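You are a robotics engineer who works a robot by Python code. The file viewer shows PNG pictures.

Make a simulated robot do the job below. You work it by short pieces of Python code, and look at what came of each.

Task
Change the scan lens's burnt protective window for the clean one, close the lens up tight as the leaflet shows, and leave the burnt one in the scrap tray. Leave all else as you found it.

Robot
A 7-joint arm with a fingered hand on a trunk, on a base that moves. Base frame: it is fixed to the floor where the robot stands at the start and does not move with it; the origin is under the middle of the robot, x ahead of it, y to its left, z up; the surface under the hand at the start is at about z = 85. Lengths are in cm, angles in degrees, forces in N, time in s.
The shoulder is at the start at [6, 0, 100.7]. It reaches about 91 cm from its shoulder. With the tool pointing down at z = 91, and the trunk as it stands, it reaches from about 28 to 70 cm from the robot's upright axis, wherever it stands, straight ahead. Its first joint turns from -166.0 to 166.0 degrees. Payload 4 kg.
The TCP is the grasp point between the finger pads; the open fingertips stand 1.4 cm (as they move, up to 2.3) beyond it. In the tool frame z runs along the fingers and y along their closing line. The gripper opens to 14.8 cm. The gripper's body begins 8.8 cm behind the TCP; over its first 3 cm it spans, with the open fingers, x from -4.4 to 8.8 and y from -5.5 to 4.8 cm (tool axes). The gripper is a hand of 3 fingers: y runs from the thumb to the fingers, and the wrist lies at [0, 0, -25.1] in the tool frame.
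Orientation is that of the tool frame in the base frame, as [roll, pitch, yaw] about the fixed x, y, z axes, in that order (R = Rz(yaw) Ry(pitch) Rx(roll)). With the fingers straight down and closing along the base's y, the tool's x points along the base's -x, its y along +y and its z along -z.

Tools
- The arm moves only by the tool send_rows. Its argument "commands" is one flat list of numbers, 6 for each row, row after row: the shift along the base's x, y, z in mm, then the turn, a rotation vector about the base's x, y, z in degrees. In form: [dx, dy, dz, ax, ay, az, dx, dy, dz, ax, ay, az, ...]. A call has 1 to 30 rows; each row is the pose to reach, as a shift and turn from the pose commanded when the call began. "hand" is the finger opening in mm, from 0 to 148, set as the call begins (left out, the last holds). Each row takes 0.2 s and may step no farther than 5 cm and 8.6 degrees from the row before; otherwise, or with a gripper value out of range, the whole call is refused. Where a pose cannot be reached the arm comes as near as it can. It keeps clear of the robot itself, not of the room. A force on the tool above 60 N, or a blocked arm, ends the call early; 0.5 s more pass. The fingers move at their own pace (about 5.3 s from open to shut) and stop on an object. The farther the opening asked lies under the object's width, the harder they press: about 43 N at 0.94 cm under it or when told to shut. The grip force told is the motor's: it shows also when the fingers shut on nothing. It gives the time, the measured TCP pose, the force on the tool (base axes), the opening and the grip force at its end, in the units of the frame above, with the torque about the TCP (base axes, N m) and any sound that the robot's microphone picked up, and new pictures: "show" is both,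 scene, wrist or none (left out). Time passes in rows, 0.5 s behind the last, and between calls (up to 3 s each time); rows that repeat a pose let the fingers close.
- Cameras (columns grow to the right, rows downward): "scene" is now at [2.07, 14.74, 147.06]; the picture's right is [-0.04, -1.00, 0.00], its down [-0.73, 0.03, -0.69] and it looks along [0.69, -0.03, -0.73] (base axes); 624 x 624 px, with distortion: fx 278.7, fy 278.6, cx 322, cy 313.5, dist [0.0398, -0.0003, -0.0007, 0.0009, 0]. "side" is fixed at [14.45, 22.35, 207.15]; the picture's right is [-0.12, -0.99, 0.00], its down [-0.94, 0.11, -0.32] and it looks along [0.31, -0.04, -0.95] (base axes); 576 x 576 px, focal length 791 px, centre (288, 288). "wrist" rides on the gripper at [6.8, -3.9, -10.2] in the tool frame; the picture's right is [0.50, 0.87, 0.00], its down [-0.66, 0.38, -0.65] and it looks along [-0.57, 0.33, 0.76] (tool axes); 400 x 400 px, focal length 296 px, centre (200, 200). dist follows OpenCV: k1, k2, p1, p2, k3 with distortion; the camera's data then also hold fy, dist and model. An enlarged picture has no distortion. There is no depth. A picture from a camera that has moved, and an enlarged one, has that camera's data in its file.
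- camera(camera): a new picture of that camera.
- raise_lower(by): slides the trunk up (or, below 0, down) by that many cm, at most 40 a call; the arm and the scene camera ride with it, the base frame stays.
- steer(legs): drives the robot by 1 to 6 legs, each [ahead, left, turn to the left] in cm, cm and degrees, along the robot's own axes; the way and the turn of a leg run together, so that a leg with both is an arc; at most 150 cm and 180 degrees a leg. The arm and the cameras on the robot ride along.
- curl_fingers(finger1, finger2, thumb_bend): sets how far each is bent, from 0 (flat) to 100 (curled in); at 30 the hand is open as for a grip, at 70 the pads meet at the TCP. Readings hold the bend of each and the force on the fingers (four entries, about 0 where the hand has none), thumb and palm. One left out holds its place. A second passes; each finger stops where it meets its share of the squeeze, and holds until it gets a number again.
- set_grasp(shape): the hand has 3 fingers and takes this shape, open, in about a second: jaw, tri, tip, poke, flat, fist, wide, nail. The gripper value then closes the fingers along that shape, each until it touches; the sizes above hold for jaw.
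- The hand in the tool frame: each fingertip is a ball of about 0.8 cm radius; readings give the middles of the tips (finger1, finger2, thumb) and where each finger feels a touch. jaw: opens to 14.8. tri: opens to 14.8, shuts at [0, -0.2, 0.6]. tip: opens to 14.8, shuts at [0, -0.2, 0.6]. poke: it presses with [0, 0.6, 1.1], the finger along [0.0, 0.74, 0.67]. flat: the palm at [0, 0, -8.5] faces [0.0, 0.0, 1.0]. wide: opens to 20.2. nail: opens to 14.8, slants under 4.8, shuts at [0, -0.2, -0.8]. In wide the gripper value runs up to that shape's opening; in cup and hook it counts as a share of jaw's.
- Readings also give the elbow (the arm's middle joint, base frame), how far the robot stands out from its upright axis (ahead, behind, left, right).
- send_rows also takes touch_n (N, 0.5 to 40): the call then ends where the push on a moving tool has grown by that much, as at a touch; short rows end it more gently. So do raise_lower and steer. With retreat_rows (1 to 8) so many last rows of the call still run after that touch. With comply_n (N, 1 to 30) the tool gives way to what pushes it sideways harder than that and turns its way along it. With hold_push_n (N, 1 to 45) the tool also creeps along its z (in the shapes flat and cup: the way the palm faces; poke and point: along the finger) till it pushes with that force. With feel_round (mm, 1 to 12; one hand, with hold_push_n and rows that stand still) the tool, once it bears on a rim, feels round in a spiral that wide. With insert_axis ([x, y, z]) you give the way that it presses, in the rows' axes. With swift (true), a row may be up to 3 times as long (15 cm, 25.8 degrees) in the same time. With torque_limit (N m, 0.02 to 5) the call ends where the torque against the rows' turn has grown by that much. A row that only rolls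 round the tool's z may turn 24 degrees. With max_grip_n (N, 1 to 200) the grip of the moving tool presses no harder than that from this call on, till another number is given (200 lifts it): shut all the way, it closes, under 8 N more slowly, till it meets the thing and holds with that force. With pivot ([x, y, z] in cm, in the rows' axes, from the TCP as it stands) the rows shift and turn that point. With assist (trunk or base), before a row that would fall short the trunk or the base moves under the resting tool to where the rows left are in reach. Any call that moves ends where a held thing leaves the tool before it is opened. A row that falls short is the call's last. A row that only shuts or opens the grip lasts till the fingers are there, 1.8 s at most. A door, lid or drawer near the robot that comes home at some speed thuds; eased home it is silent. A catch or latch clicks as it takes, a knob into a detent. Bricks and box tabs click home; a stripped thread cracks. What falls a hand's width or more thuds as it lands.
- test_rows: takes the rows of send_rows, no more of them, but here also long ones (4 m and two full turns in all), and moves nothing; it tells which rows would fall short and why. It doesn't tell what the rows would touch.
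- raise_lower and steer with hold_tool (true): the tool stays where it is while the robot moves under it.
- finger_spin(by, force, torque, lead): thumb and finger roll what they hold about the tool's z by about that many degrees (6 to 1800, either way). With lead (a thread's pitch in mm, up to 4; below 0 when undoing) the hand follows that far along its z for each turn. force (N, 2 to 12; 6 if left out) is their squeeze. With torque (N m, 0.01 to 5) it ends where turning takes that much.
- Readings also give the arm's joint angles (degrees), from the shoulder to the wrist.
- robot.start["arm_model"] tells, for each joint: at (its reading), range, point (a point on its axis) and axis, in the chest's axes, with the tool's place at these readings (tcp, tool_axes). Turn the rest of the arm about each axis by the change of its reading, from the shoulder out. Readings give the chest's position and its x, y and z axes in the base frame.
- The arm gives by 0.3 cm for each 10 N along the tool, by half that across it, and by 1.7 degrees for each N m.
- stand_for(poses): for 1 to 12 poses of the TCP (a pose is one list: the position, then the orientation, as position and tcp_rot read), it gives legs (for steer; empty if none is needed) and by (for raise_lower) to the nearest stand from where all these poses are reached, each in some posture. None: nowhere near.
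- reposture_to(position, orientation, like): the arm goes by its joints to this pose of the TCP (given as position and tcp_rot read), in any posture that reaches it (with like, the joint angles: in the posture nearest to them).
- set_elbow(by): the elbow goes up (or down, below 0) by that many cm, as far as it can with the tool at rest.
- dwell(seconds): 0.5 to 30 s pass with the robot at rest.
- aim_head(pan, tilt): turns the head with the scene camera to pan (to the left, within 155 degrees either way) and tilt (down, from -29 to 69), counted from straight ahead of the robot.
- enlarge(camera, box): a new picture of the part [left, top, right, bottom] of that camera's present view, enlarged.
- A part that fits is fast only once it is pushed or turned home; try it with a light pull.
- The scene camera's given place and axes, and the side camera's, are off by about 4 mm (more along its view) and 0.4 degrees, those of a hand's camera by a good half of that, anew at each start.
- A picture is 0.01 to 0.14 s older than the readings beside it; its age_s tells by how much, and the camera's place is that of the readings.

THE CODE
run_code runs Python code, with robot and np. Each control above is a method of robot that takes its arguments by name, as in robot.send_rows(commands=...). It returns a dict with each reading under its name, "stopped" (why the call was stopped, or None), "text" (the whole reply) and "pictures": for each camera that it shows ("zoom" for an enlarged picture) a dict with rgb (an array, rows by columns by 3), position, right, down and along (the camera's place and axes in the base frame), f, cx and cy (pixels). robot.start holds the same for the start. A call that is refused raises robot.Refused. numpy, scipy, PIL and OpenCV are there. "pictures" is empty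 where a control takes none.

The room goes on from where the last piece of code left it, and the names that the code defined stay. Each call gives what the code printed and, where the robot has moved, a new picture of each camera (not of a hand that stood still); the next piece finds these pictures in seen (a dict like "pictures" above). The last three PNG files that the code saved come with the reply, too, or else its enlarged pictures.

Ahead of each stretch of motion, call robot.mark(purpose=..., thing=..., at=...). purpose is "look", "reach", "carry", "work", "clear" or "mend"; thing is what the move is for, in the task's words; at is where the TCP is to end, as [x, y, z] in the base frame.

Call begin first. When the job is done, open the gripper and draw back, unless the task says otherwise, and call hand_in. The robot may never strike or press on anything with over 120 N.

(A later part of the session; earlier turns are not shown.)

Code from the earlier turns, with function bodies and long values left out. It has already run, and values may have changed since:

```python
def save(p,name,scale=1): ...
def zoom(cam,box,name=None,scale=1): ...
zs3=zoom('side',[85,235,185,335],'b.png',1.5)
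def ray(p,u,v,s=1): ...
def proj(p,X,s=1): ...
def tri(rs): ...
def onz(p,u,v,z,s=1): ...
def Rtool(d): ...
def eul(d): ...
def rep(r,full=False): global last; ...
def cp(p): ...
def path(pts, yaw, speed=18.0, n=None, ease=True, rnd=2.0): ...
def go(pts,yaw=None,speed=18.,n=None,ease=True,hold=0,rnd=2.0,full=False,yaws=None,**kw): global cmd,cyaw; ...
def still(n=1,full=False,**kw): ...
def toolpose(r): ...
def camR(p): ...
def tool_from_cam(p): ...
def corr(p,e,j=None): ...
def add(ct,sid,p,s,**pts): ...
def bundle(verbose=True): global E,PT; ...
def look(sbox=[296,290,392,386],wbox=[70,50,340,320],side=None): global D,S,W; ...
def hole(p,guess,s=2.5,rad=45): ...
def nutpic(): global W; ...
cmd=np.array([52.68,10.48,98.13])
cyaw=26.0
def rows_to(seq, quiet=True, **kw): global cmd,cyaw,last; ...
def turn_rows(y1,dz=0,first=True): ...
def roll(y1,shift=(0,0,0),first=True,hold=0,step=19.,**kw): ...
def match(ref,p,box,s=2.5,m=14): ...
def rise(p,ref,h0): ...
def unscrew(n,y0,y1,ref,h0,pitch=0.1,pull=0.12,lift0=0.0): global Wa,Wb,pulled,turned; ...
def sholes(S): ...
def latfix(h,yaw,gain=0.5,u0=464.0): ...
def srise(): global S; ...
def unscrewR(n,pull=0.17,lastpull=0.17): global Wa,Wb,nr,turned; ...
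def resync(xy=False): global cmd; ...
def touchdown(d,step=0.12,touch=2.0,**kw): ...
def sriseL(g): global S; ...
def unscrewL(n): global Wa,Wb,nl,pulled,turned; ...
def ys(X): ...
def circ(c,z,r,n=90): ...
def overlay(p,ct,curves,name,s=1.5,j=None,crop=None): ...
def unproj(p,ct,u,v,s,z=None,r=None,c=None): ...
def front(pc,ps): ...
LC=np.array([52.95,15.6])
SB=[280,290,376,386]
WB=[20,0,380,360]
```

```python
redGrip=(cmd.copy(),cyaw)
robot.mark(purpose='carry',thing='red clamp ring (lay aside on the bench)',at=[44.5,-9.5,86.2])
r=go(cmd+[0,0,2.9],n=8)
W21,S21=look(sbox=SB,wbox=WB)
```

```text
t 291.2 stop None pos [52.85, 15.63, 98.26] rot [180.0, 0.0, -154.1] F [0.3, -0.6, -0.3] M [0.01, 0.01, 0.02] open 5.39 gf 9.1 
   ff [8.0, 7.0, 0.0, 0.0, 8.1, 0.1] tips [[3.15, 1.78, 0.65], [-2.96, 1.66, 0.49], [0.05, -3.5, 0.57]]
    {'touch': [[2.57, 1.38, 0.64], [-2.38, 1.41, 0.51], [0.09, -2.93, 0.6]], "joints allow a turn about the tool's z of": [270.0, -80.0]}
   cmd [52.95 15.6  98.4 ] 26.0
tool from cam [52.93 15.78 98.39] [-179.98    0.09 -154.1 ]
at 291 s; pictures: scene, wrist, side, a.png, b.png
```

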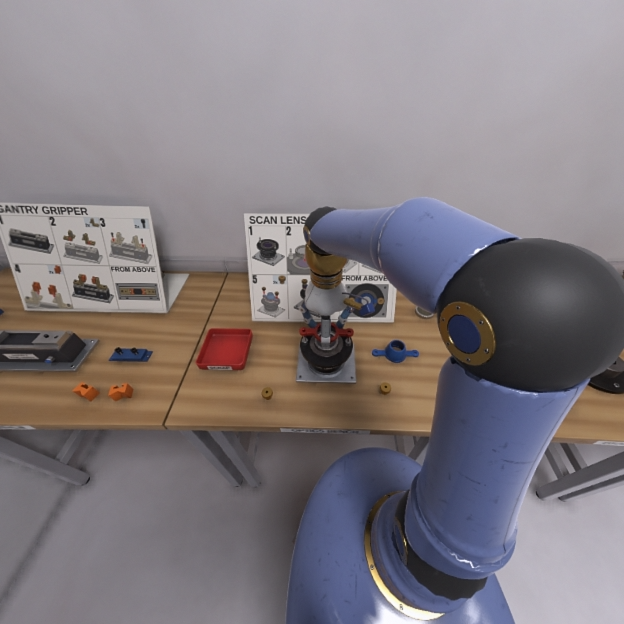

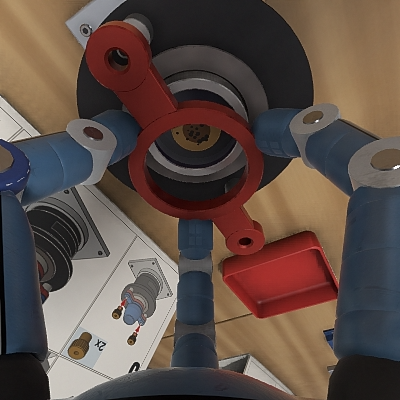

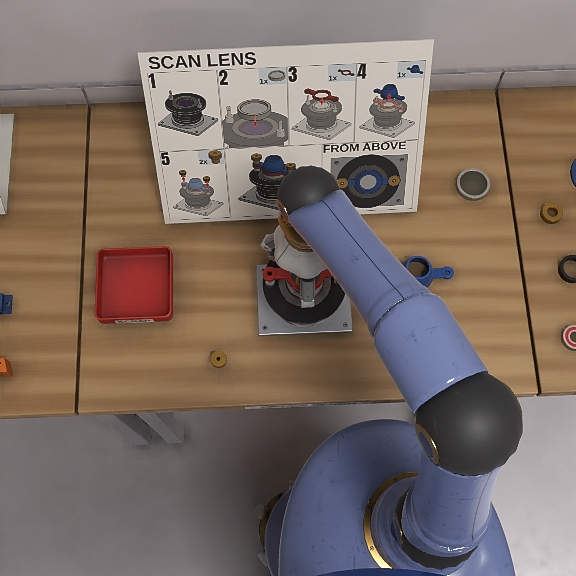

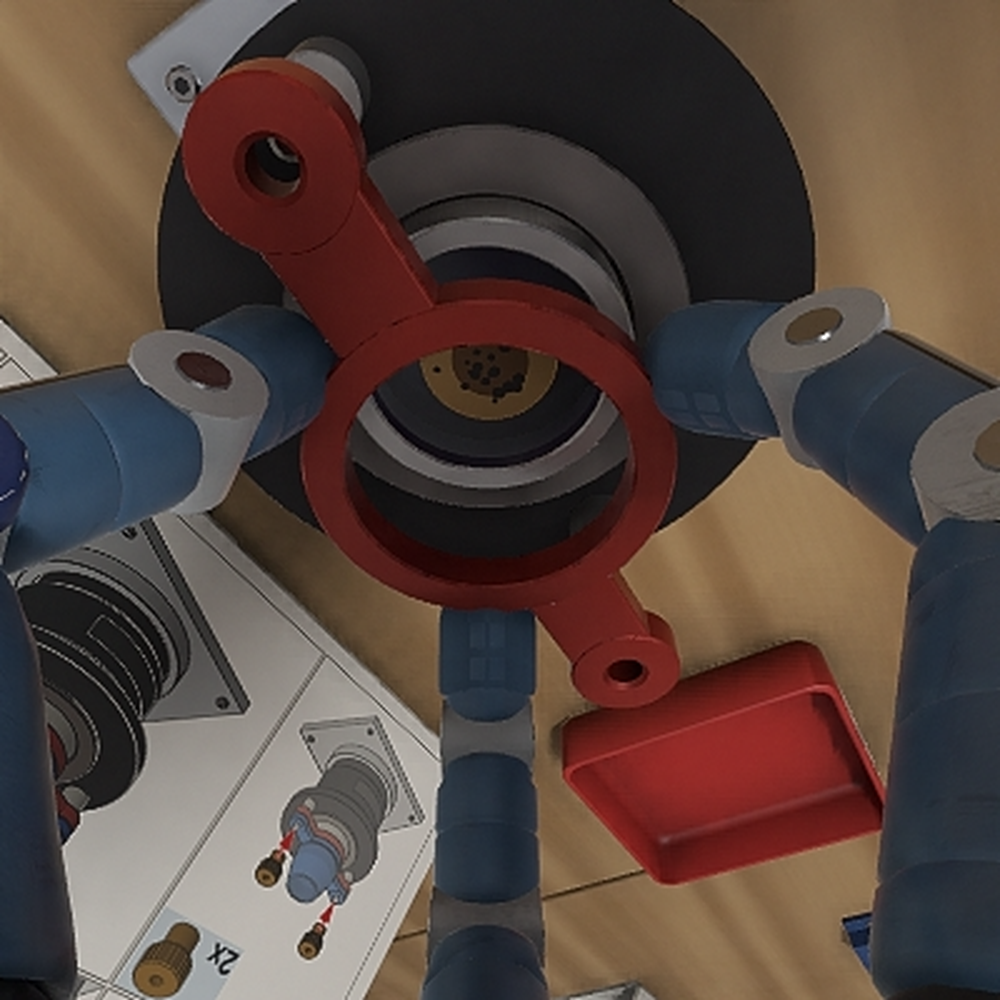

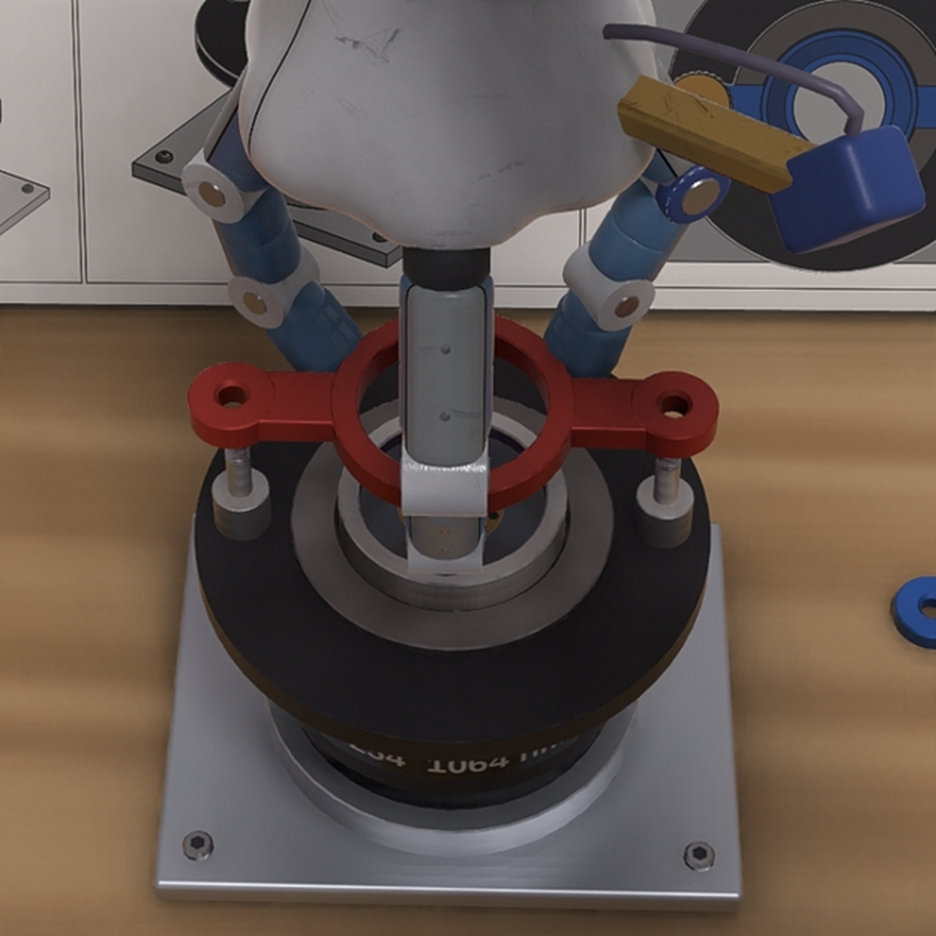

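```python
r=go([[52.3,13.8,99.3],[44.5,-9,98],[44.5,-9,86.7]],speed=18)
r=touchdown(1.0)
W22,S22=look(sbox=[385,345,481,441],wbox=WB)
```

```text
t 294.9 stop None pos [44.53, -9.16, 86.63] rot [-179.9, 0.1, -153.9] F [-0.4, -0.5, 0.2] M [0.01, 0.03, -0.01] open 5.33 gf 8.4 
   ff [8.2, 6.5, 0.1, 0.1, 8.4, 0.0] tips [[3.16, 1.78, 0.55], [-2.96, 1.66, 0.49], [0.05, -3.5, 0.57]]
    {'touch': [[2.57, 1.34, 0.65], [-2.42, 1.37, 0.56], [0.1, -2.94, 0.57]], "joints allow a turn about the tool's z of": [320.0, -30.0]}
   cmd [44.5 -9.  86.7] 26.0
t 296.1 stop stopped in row 4: the force on the tool changed by as much as was asked; the commanded pose now lies on the row's line, as far along as the tool got pos [44.59, -9.0, 86.58] rot [-179.9, 0.0, -153.9] F [-0.3, -0.1, 1.2] M [0.03, 0.02, 0.01] open 5.37 gf 8.9 
   ff [9.5, 6.5, 0.0, 0.1, 8.7, 0.0] tips [[3.16, 1.78, 0.55], [-2.96, 1.66, 0.49], [0.05, -3.5, 0.57]]
    {'touch': [[2.72, 1.51, 0.76], [-2.35, 1.4, 0.51], [0.02, -2.92, 0.6]], "joints allow a turn about the tool's z of": [320.0, -30.0], 'stopped in row 4': "the force on the tool changed by as much as was asked; the commanded pose now lies on the row's line, as far along as the tool got"}
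   cmd [44.5 -9.  85.7] 26.0
!!! STOPPED: cmd must be resynced: stopped in row 4: the force on the tool changed by as much as was asked; the commanded pose now lies on the row's line, as far along as the tool got
resync [44.61 -9.01 86.55] -> [44.5  -9.   86.55]
tool from cam [44.62 -8.91 86.53] [-179.96   -0.06 -153.91]
at 296 s; pictures: scene, wrist, side, a.png, b.png
```

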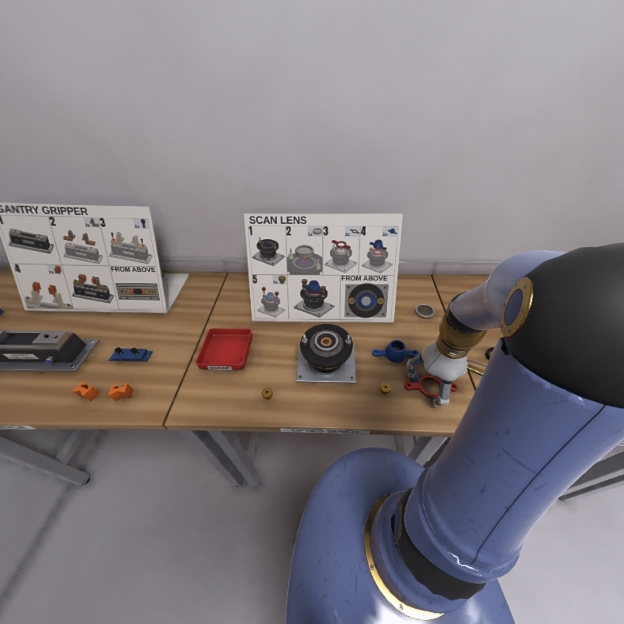

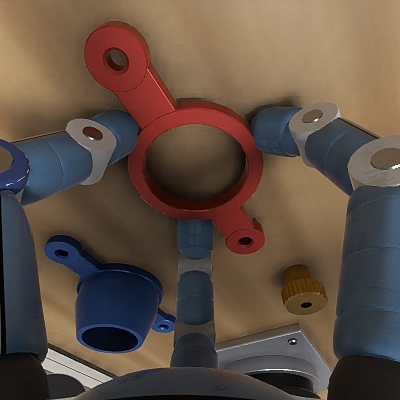

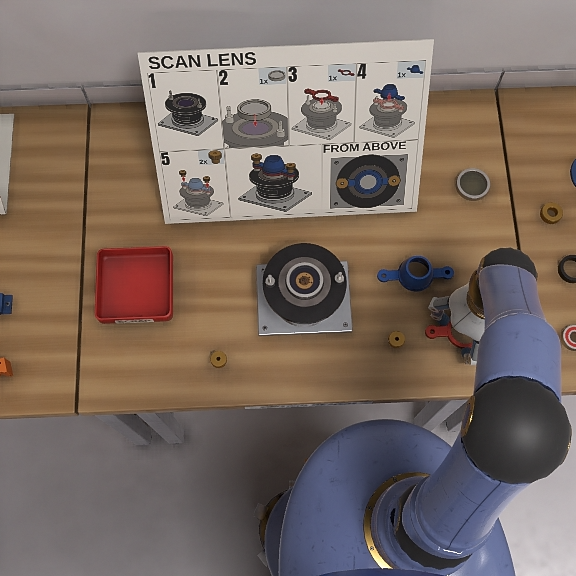

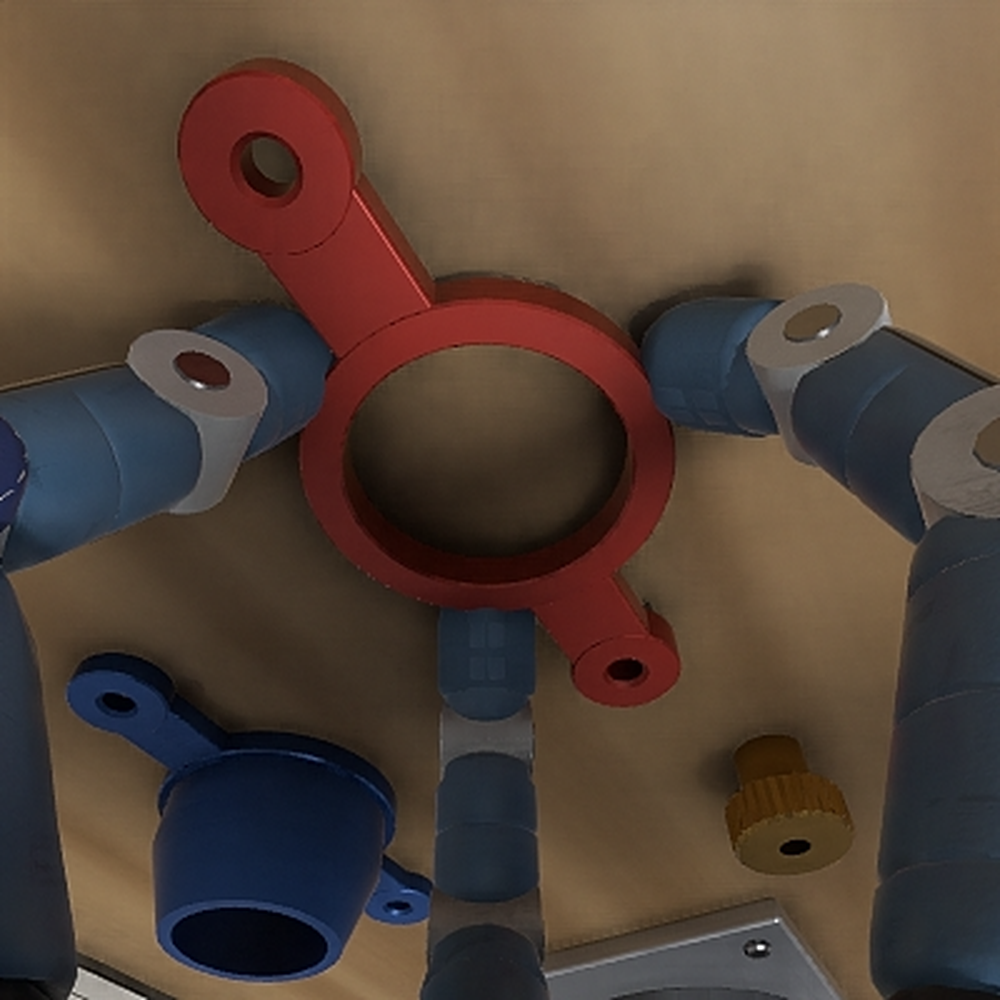

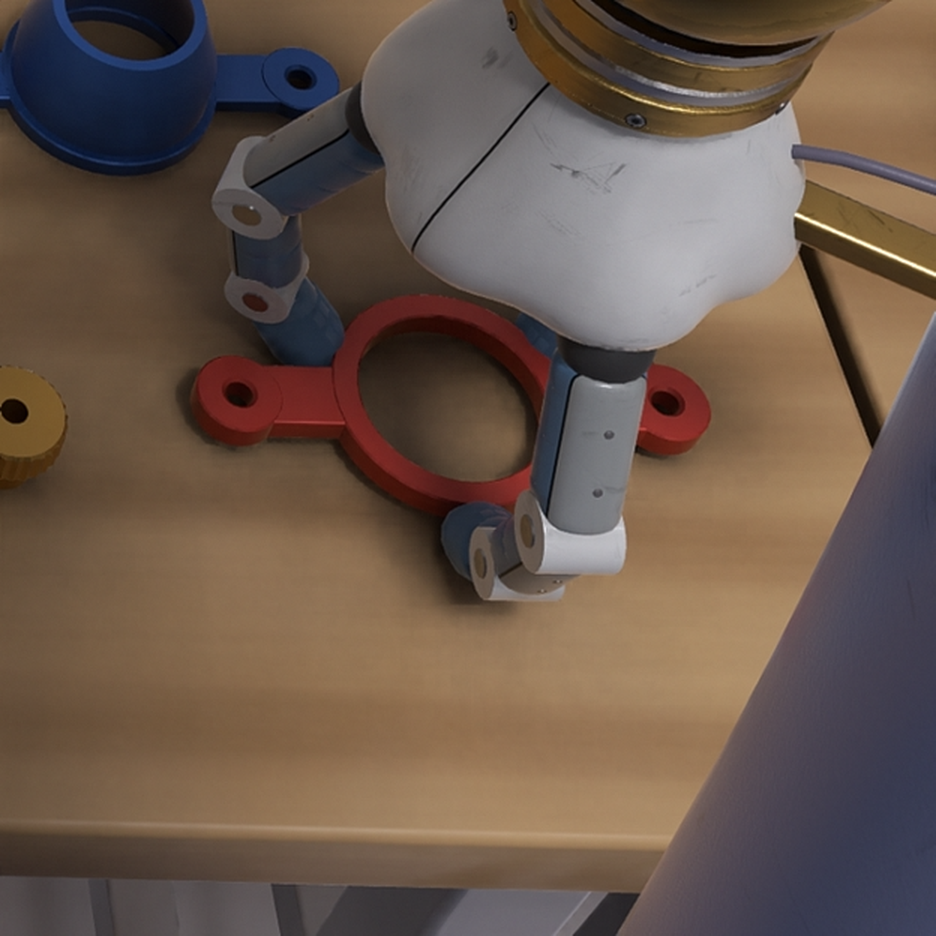

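```python
r=go(cmd+[0,0,-0.12],n=1)
robot.mark(purpose='clear',thing='red clamp ring',at=[44.5,-9,92])
r=still(1,hand=68)
parkRed=(cmd.copy(),cyaw)
W23,S23=look(sbox=SB,wbox=WB,side=[253,233,357,337]);Dwin0=D;Swin0=S23
```

```text
t 296.5 stop None pos [44.41, -8.98, 86.48] rot [-179.9, 0.0, -153.9] F [-0.1, -0.1, 0.4] M [-0.01, 0.03, 0.04] open 5.36 gf 9.6 
   ff [9.1, 7.0, 0.0, 0.0, 8.1, 0.0] tips [[3.08, 1.75, 0.58], [-2.83, 1.59, 0.44], [0.05, -3.5, 0.57]]
    {'touch': [[2.55, 1.45, 0.7], [-2.41, 1.39, 0.47], [0.04, -2.86, 0.61]], "joints allow a turn about the tool's z of": [320.0, -30.0]}
   cmd [44.5  -9.   86.43] 26.0
t 298.0 stop None pos [44.61, -8.85, 86.57] rot [179.9, 0.0, -154.0] F [-0.1, -0.2, 3.3] M [0.03, 0.05, 0.0] open 7.18 gf 0.1 
   ff [2.6, 1.1, 0.0, 0.0, 0.0, 0.1] tips [[3.8, 2.19, 0.54], [-3.91, 2.33, 0.61], [-0.04, -4.34, 0.62]]
    {'mean force': [0.36, -0.13, 2.82], 'touch': [[3.88, 2.27, 1.49], [-4.02, 2.3, 1.54], None], "joints allow a turn about the tool's z of": [320.0, -30.0]}
tool from cam [44.59 -8.91 86.52] [-179.99   -0.08 -153.93]
at 298 s; pictures: scene, wrist, side, a.png, b.png, c.png
```

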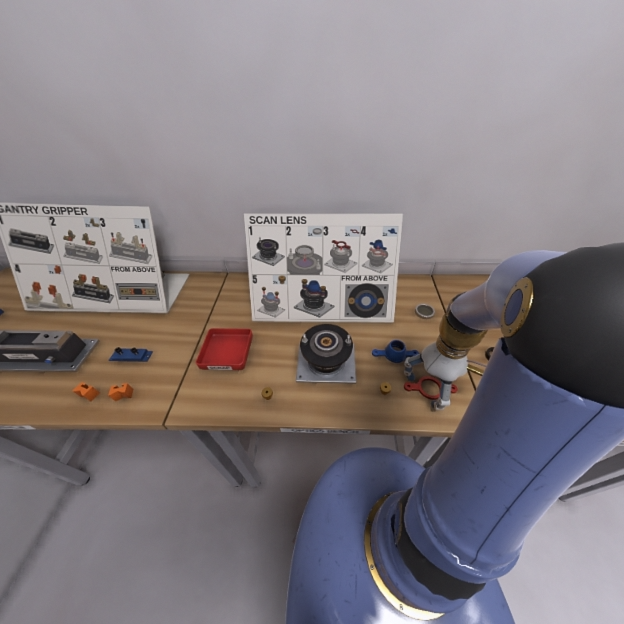

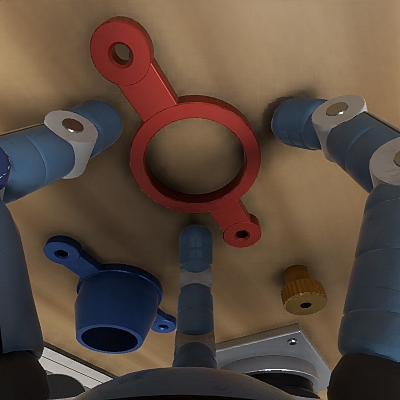

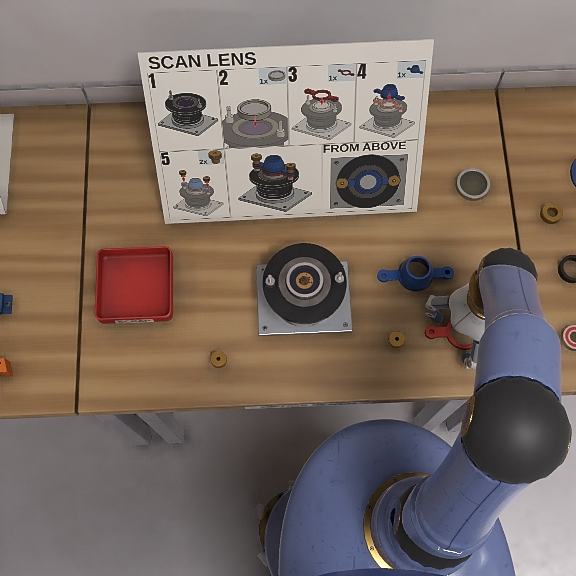

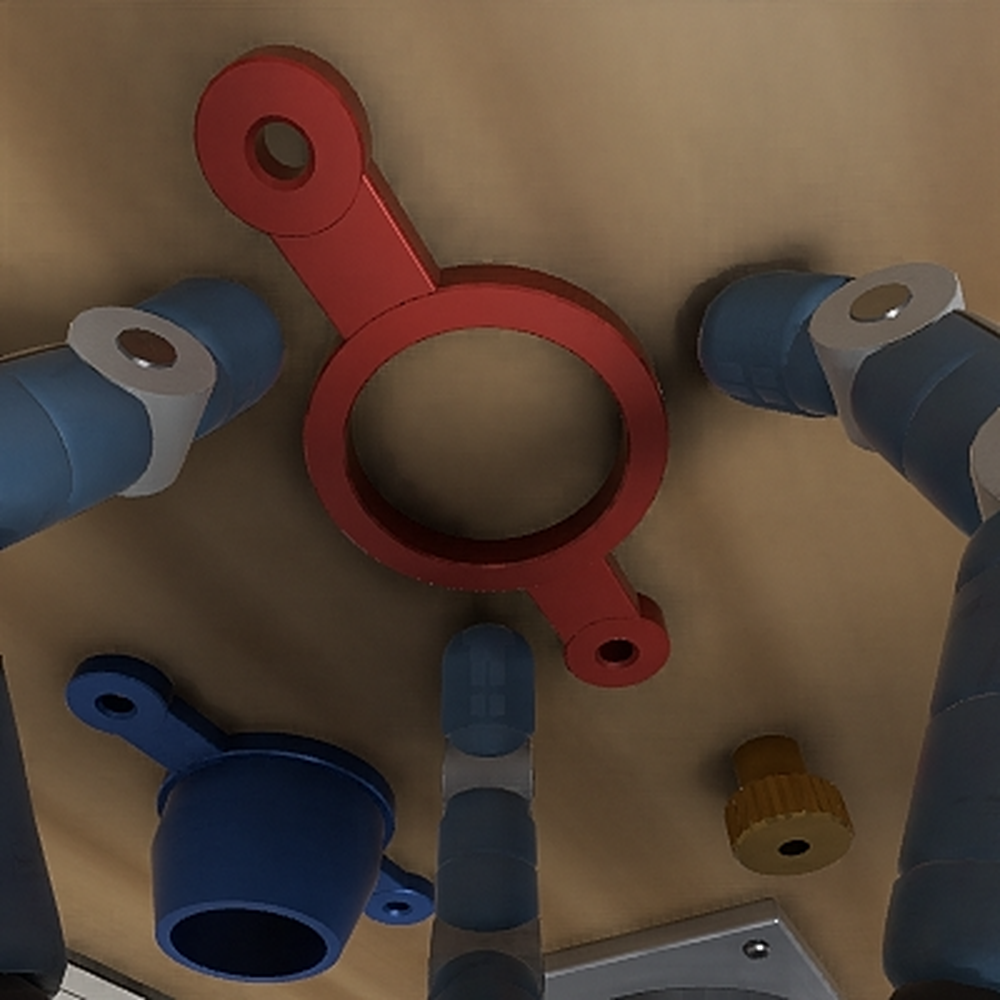

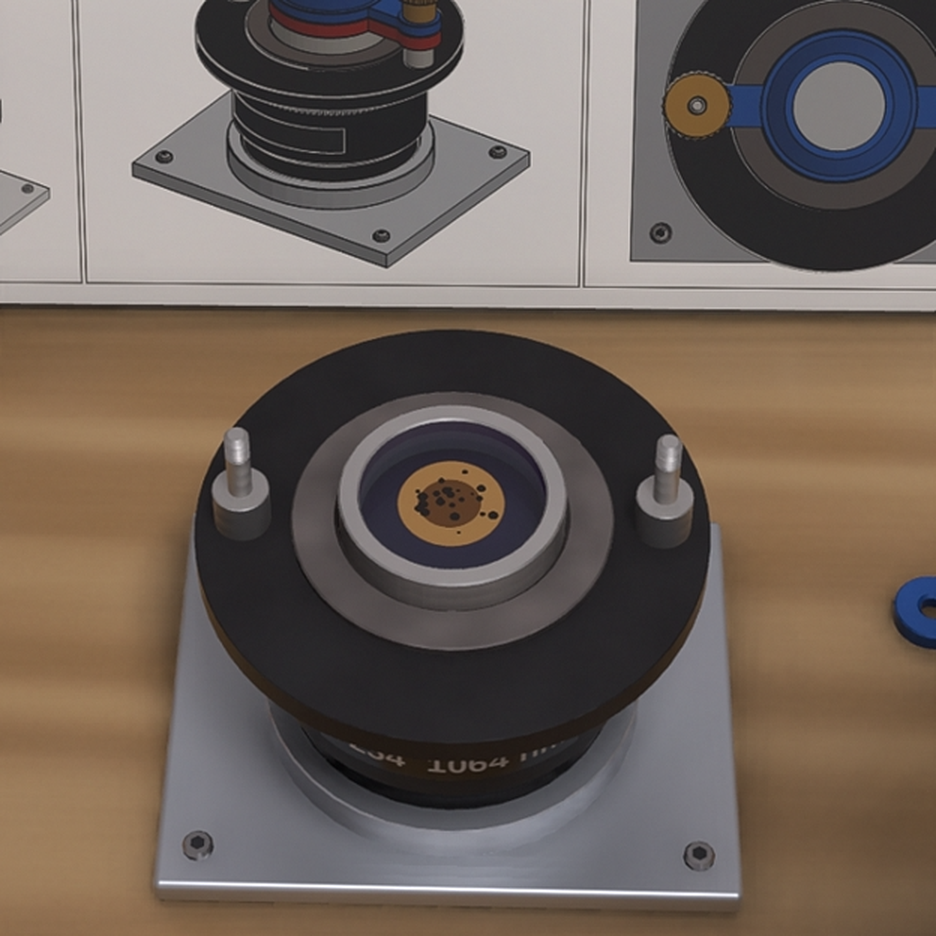

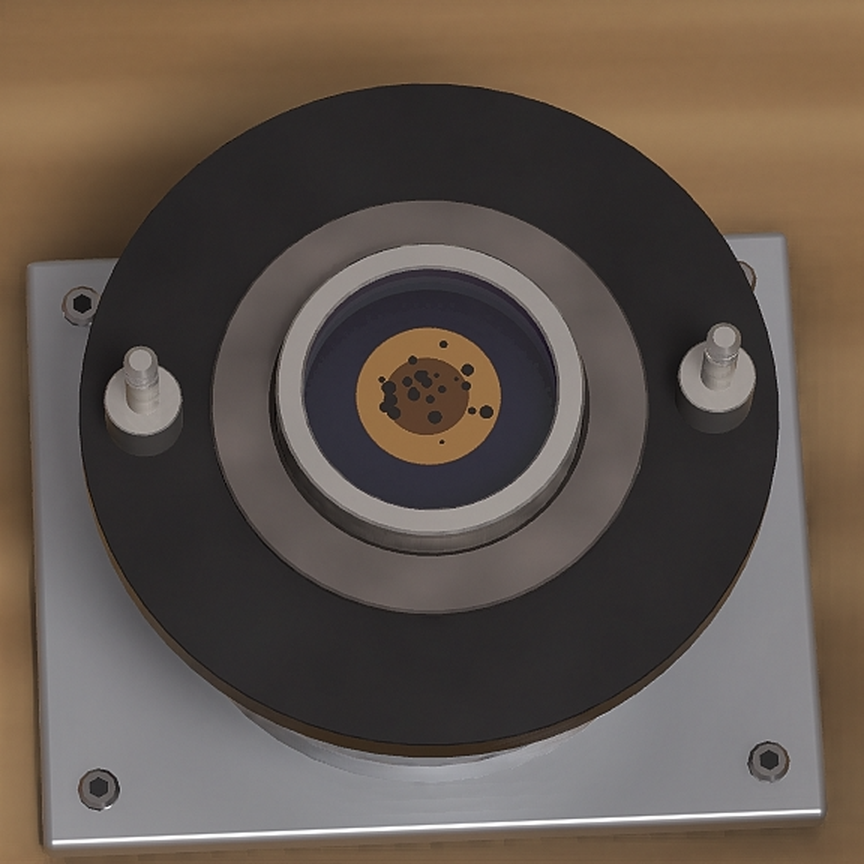

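```python
robot.mark(purpose='reach',thing='burnt protective window',at=[52.95,15.6,94.95])
r=go([[44.5,-9,92],[47,-1,99.5],[*LC,99.5],[*LC,95.35]],speed=22,hand=64)
r=touchdown(0.8,step=0.1,touch=1.5)
W24,S24=look(sbox=SB,wbox=WB)
```

```text
t 301.1 stop None pos [52.98, 15.52, 95.11] rot [180.0, 0.0, -154.0] F [0.0, 1.0, 0.4] M [0.0, 0.0, 0.0] open 6.34 gf 0.1 
   ff [0.0, 0.0, 0.0, 0.0, 0.0, 0.0] tips [[3.43, 2.06, 0.62], [-3.41, 2.01, 0.63], [0.01, -4.0, 0.53]]
    {"joints allow a turn about the tool's z of": [270.0, -80.0]}
   cmd [52.95 15.6  95.35] 26.0
t 302.3 stop stopped in row 3: the force on the tool changed by as much as was asked; the commanded pose now lies on the row's line, as far along as the tool got pos [52.91, 15.51, 95.09] rot [-180.0, -0.1, -154.0] F [0.8, 0.0, 0.5] M [0.0, 0.04, 0.03] open 6.34 gf 0.1 
   ff [0.6, 0.0, 0.1, 0.0, 0.0, 0.0] tips [[3.43, 2.06, 0.62], [-3.41, 2.01, 0.63], [0.01, -4.0, 0.53]]
    {'touch': [[3.32, 1.97, 1.46], None, None], "joints allow a turn about the tool's z of": [270.0, -80.0], 'stopped in row 3': "the force on the tool changed by as much as was asked; the commanded pose now lies on the row's line, as far along as the tool got"}
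   cmd [52.95 15.6  94.55] 26.0
!!! STOPPED: cmd must be resynced: stopped in row 3: the force on the tool changed by as much as was asked; the commanded pose now lies on the row's line, as far along as the tool got
resync [52.88 15.57 95.09] -> [52.95 15.6  95.09]
tool from cam [52.85 15.73 95.1 ] [ 179.97   -0.05 -153.96]
at 302 s; pictures: scene, wrist, side, a.png, b.png
```

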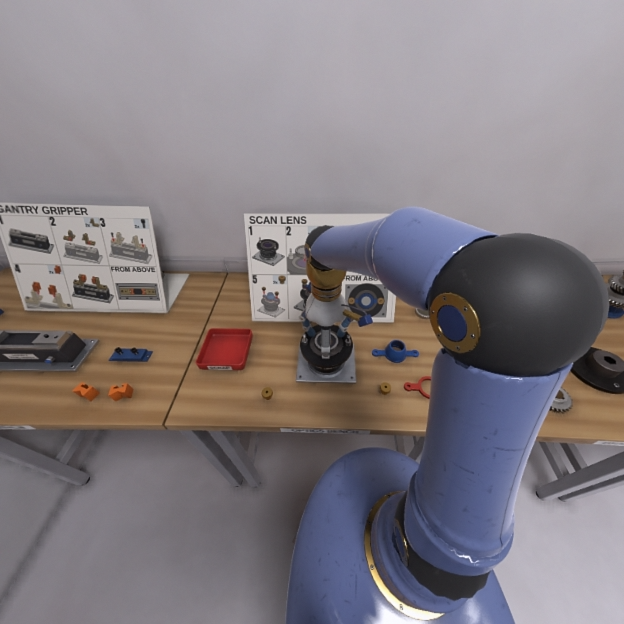

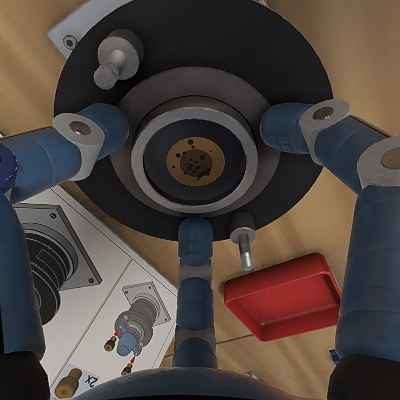

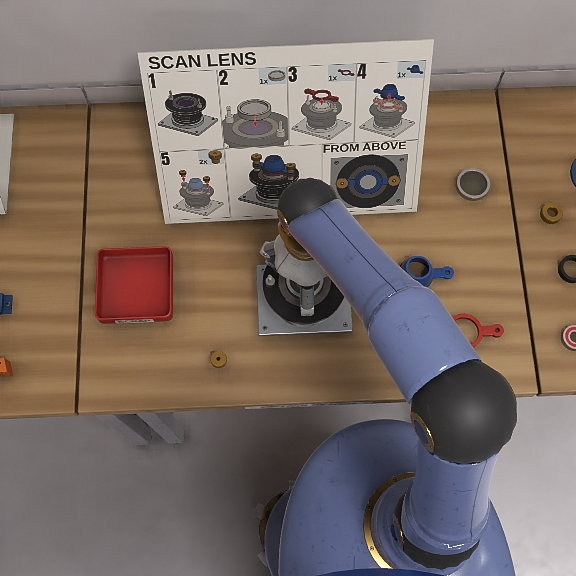

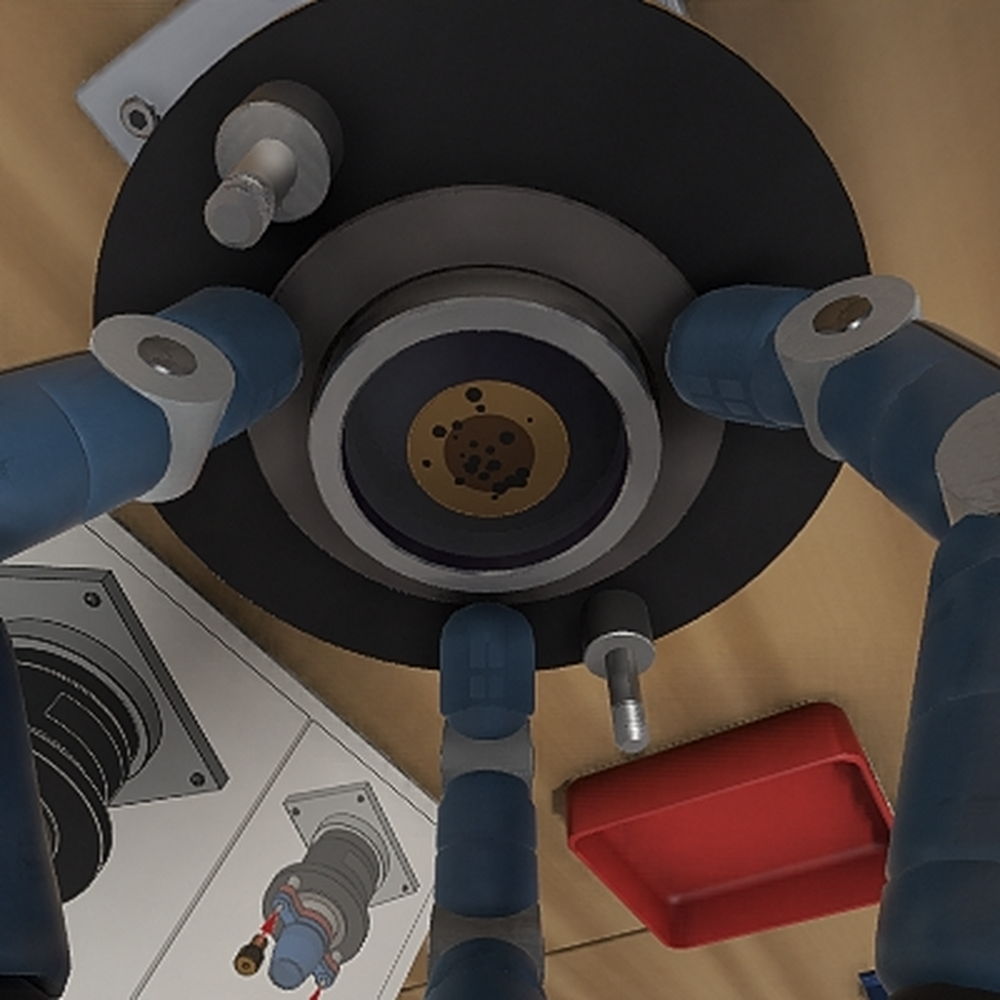

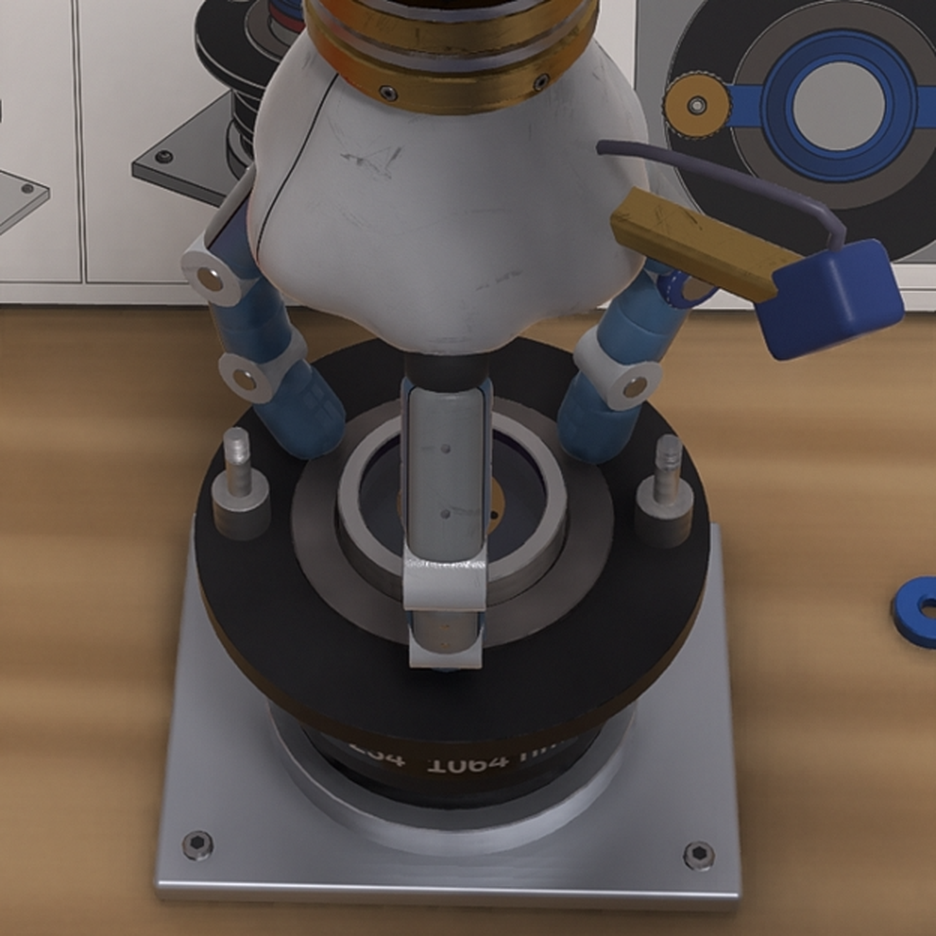

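```python
r=go(cmd+[0,0,-0.08],n=1,hold=5,hand=0,max_grip_n=8)
W25,S25=look(sbox=SB,wbox=WB)
```

```text
t 304.4 stop None pos [52.96, 15.48, 95.07] rot [-180.0, 0.1, -154.0] F [-0.7, -1.0, 2.1] M [0.01, 0.06, 0.03] open 5.06 gf 8.3 
   ff [8.4, 6.1, 0.0, 0.0, 7.4, 0.0] tips [[3.07, 1.74, 0.66], [-2.78, 1.72, 0.58], [0.0, -3.32, 0.67]]
    {'mean force': [-1.46, -0.99, 1.85], 'touch': [[2.6, 1.37, 0.74], [-2.43, 1.43, 0.61], [-0.04, -2.86, 0.6]], "joints allow a turn about the tool's z of": [270.0, -80.0]}
   cmd [52.95 15.6  95.01] 26.0
tool from cam [52.9  15.71 95.08] [ 179.95   -0.07 -153.98]
at 304 s; pictures: scene, wrist, side, a.png, b.png
```

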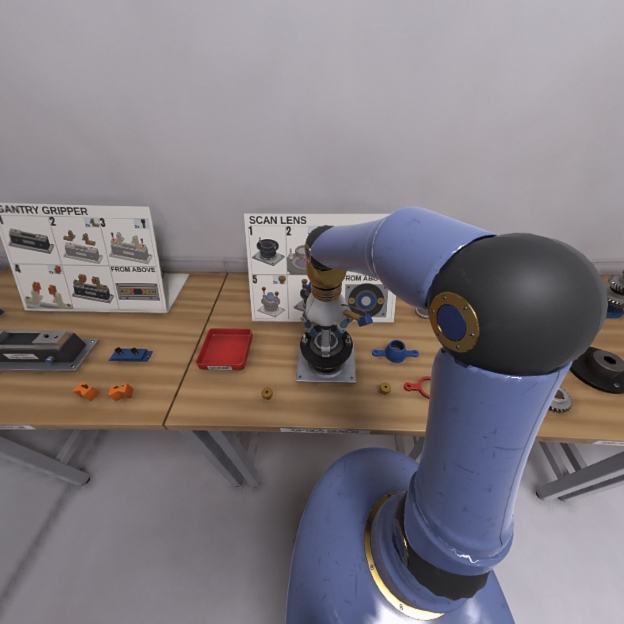

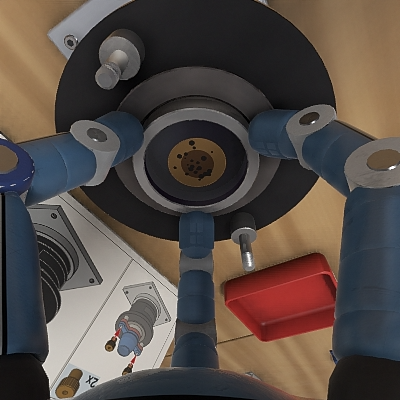

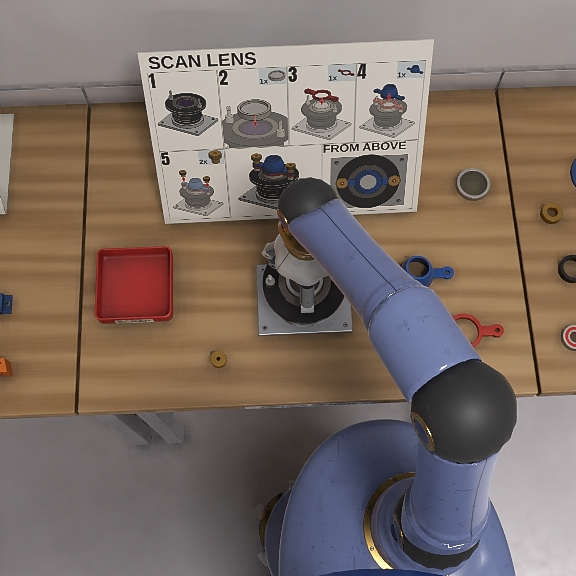

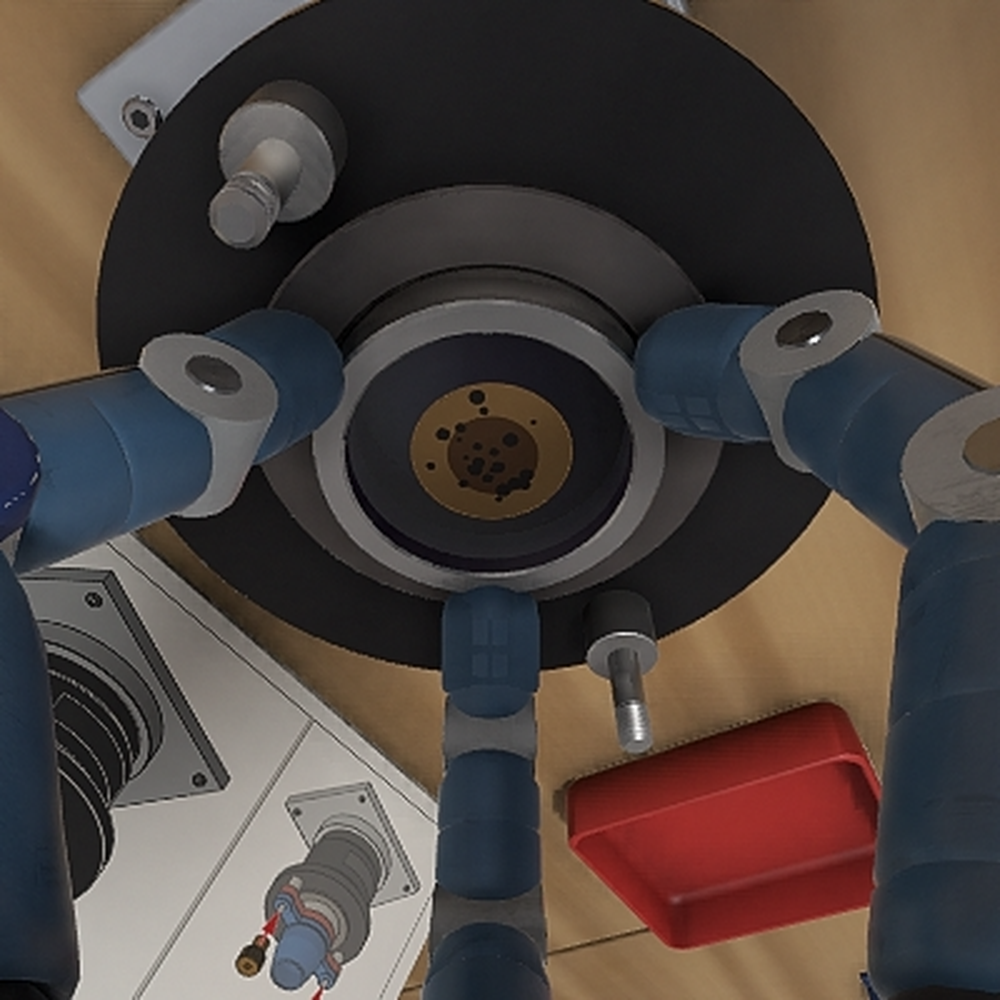

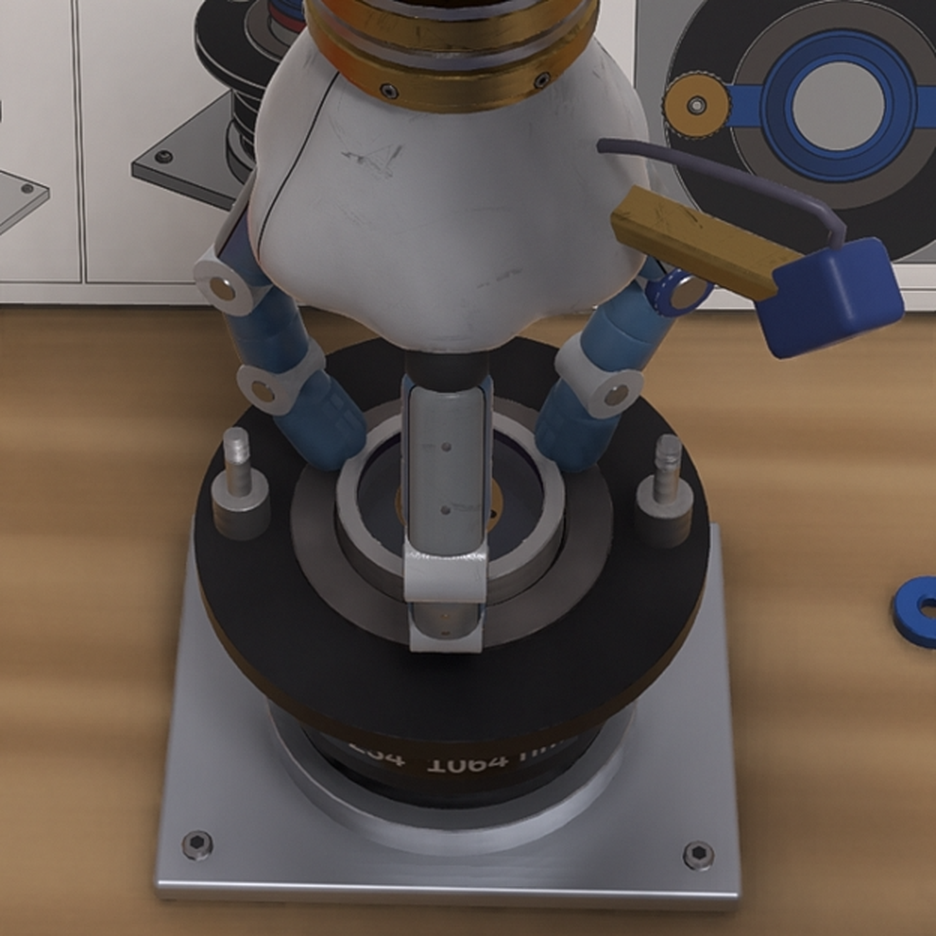

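```python
winGrip=(cmd.copy(),cyaw)
tc=np.array([unproj(zs3,'side',*q,1.5,z=87.4) for q in [(105,125),(745,97),(748,700),(85,730)]]);print(tc,tc.mean(0))
robot.mark(purpose='carry',thing='burnt protective window (to the scrap tray)',at=[58,42.1,87.1])
r=go(cmd+[0,0,3.6],n=7)
W26,S26=look(sbox=SB,wbox=WB)
St=zoom('scene',[180,305,276,401],'c.png',1.5)
```

```text
[[64.33 48.09 87.4 ]
 [63.52 36.14 87.4 ]
 [51.74 36.87 87.4 ]
 [52.55 48.89 87.4 ]] [58.04 42.5  87.4 ]
t 306.3 stop None pos [52.96, 15.68, 98.69] rot [-180.0, 0.1, -153.9] F [0.1, 0.4, -0.5] M [-0.05, 0.02, -0.01] open 5.07 gf 8.5 
   ff [6.6, 7.0, 0.0, 0.0, 7.5, 0.1] tips [[2.84, 1.72, 0.55], [-2.76, 1.72, 0.56], [0.0, -3.32, 0.67]]
    {'touch': [[2.52, 1.35, 0.67], [-2.43, 1.32, 0.61], [-0.02, -2.74, 0.62]], "joints allow a turn about the tool's z of": [270.0, -80.0]}
   cmd [52.95 15.6  98.61] 26.0
tool from cam [52.98 15.75 98.77] [ 179.97    0.02 -153.97]
at 306 s; pictures: scene, wrist, side, a.png, b.png, c.png
```

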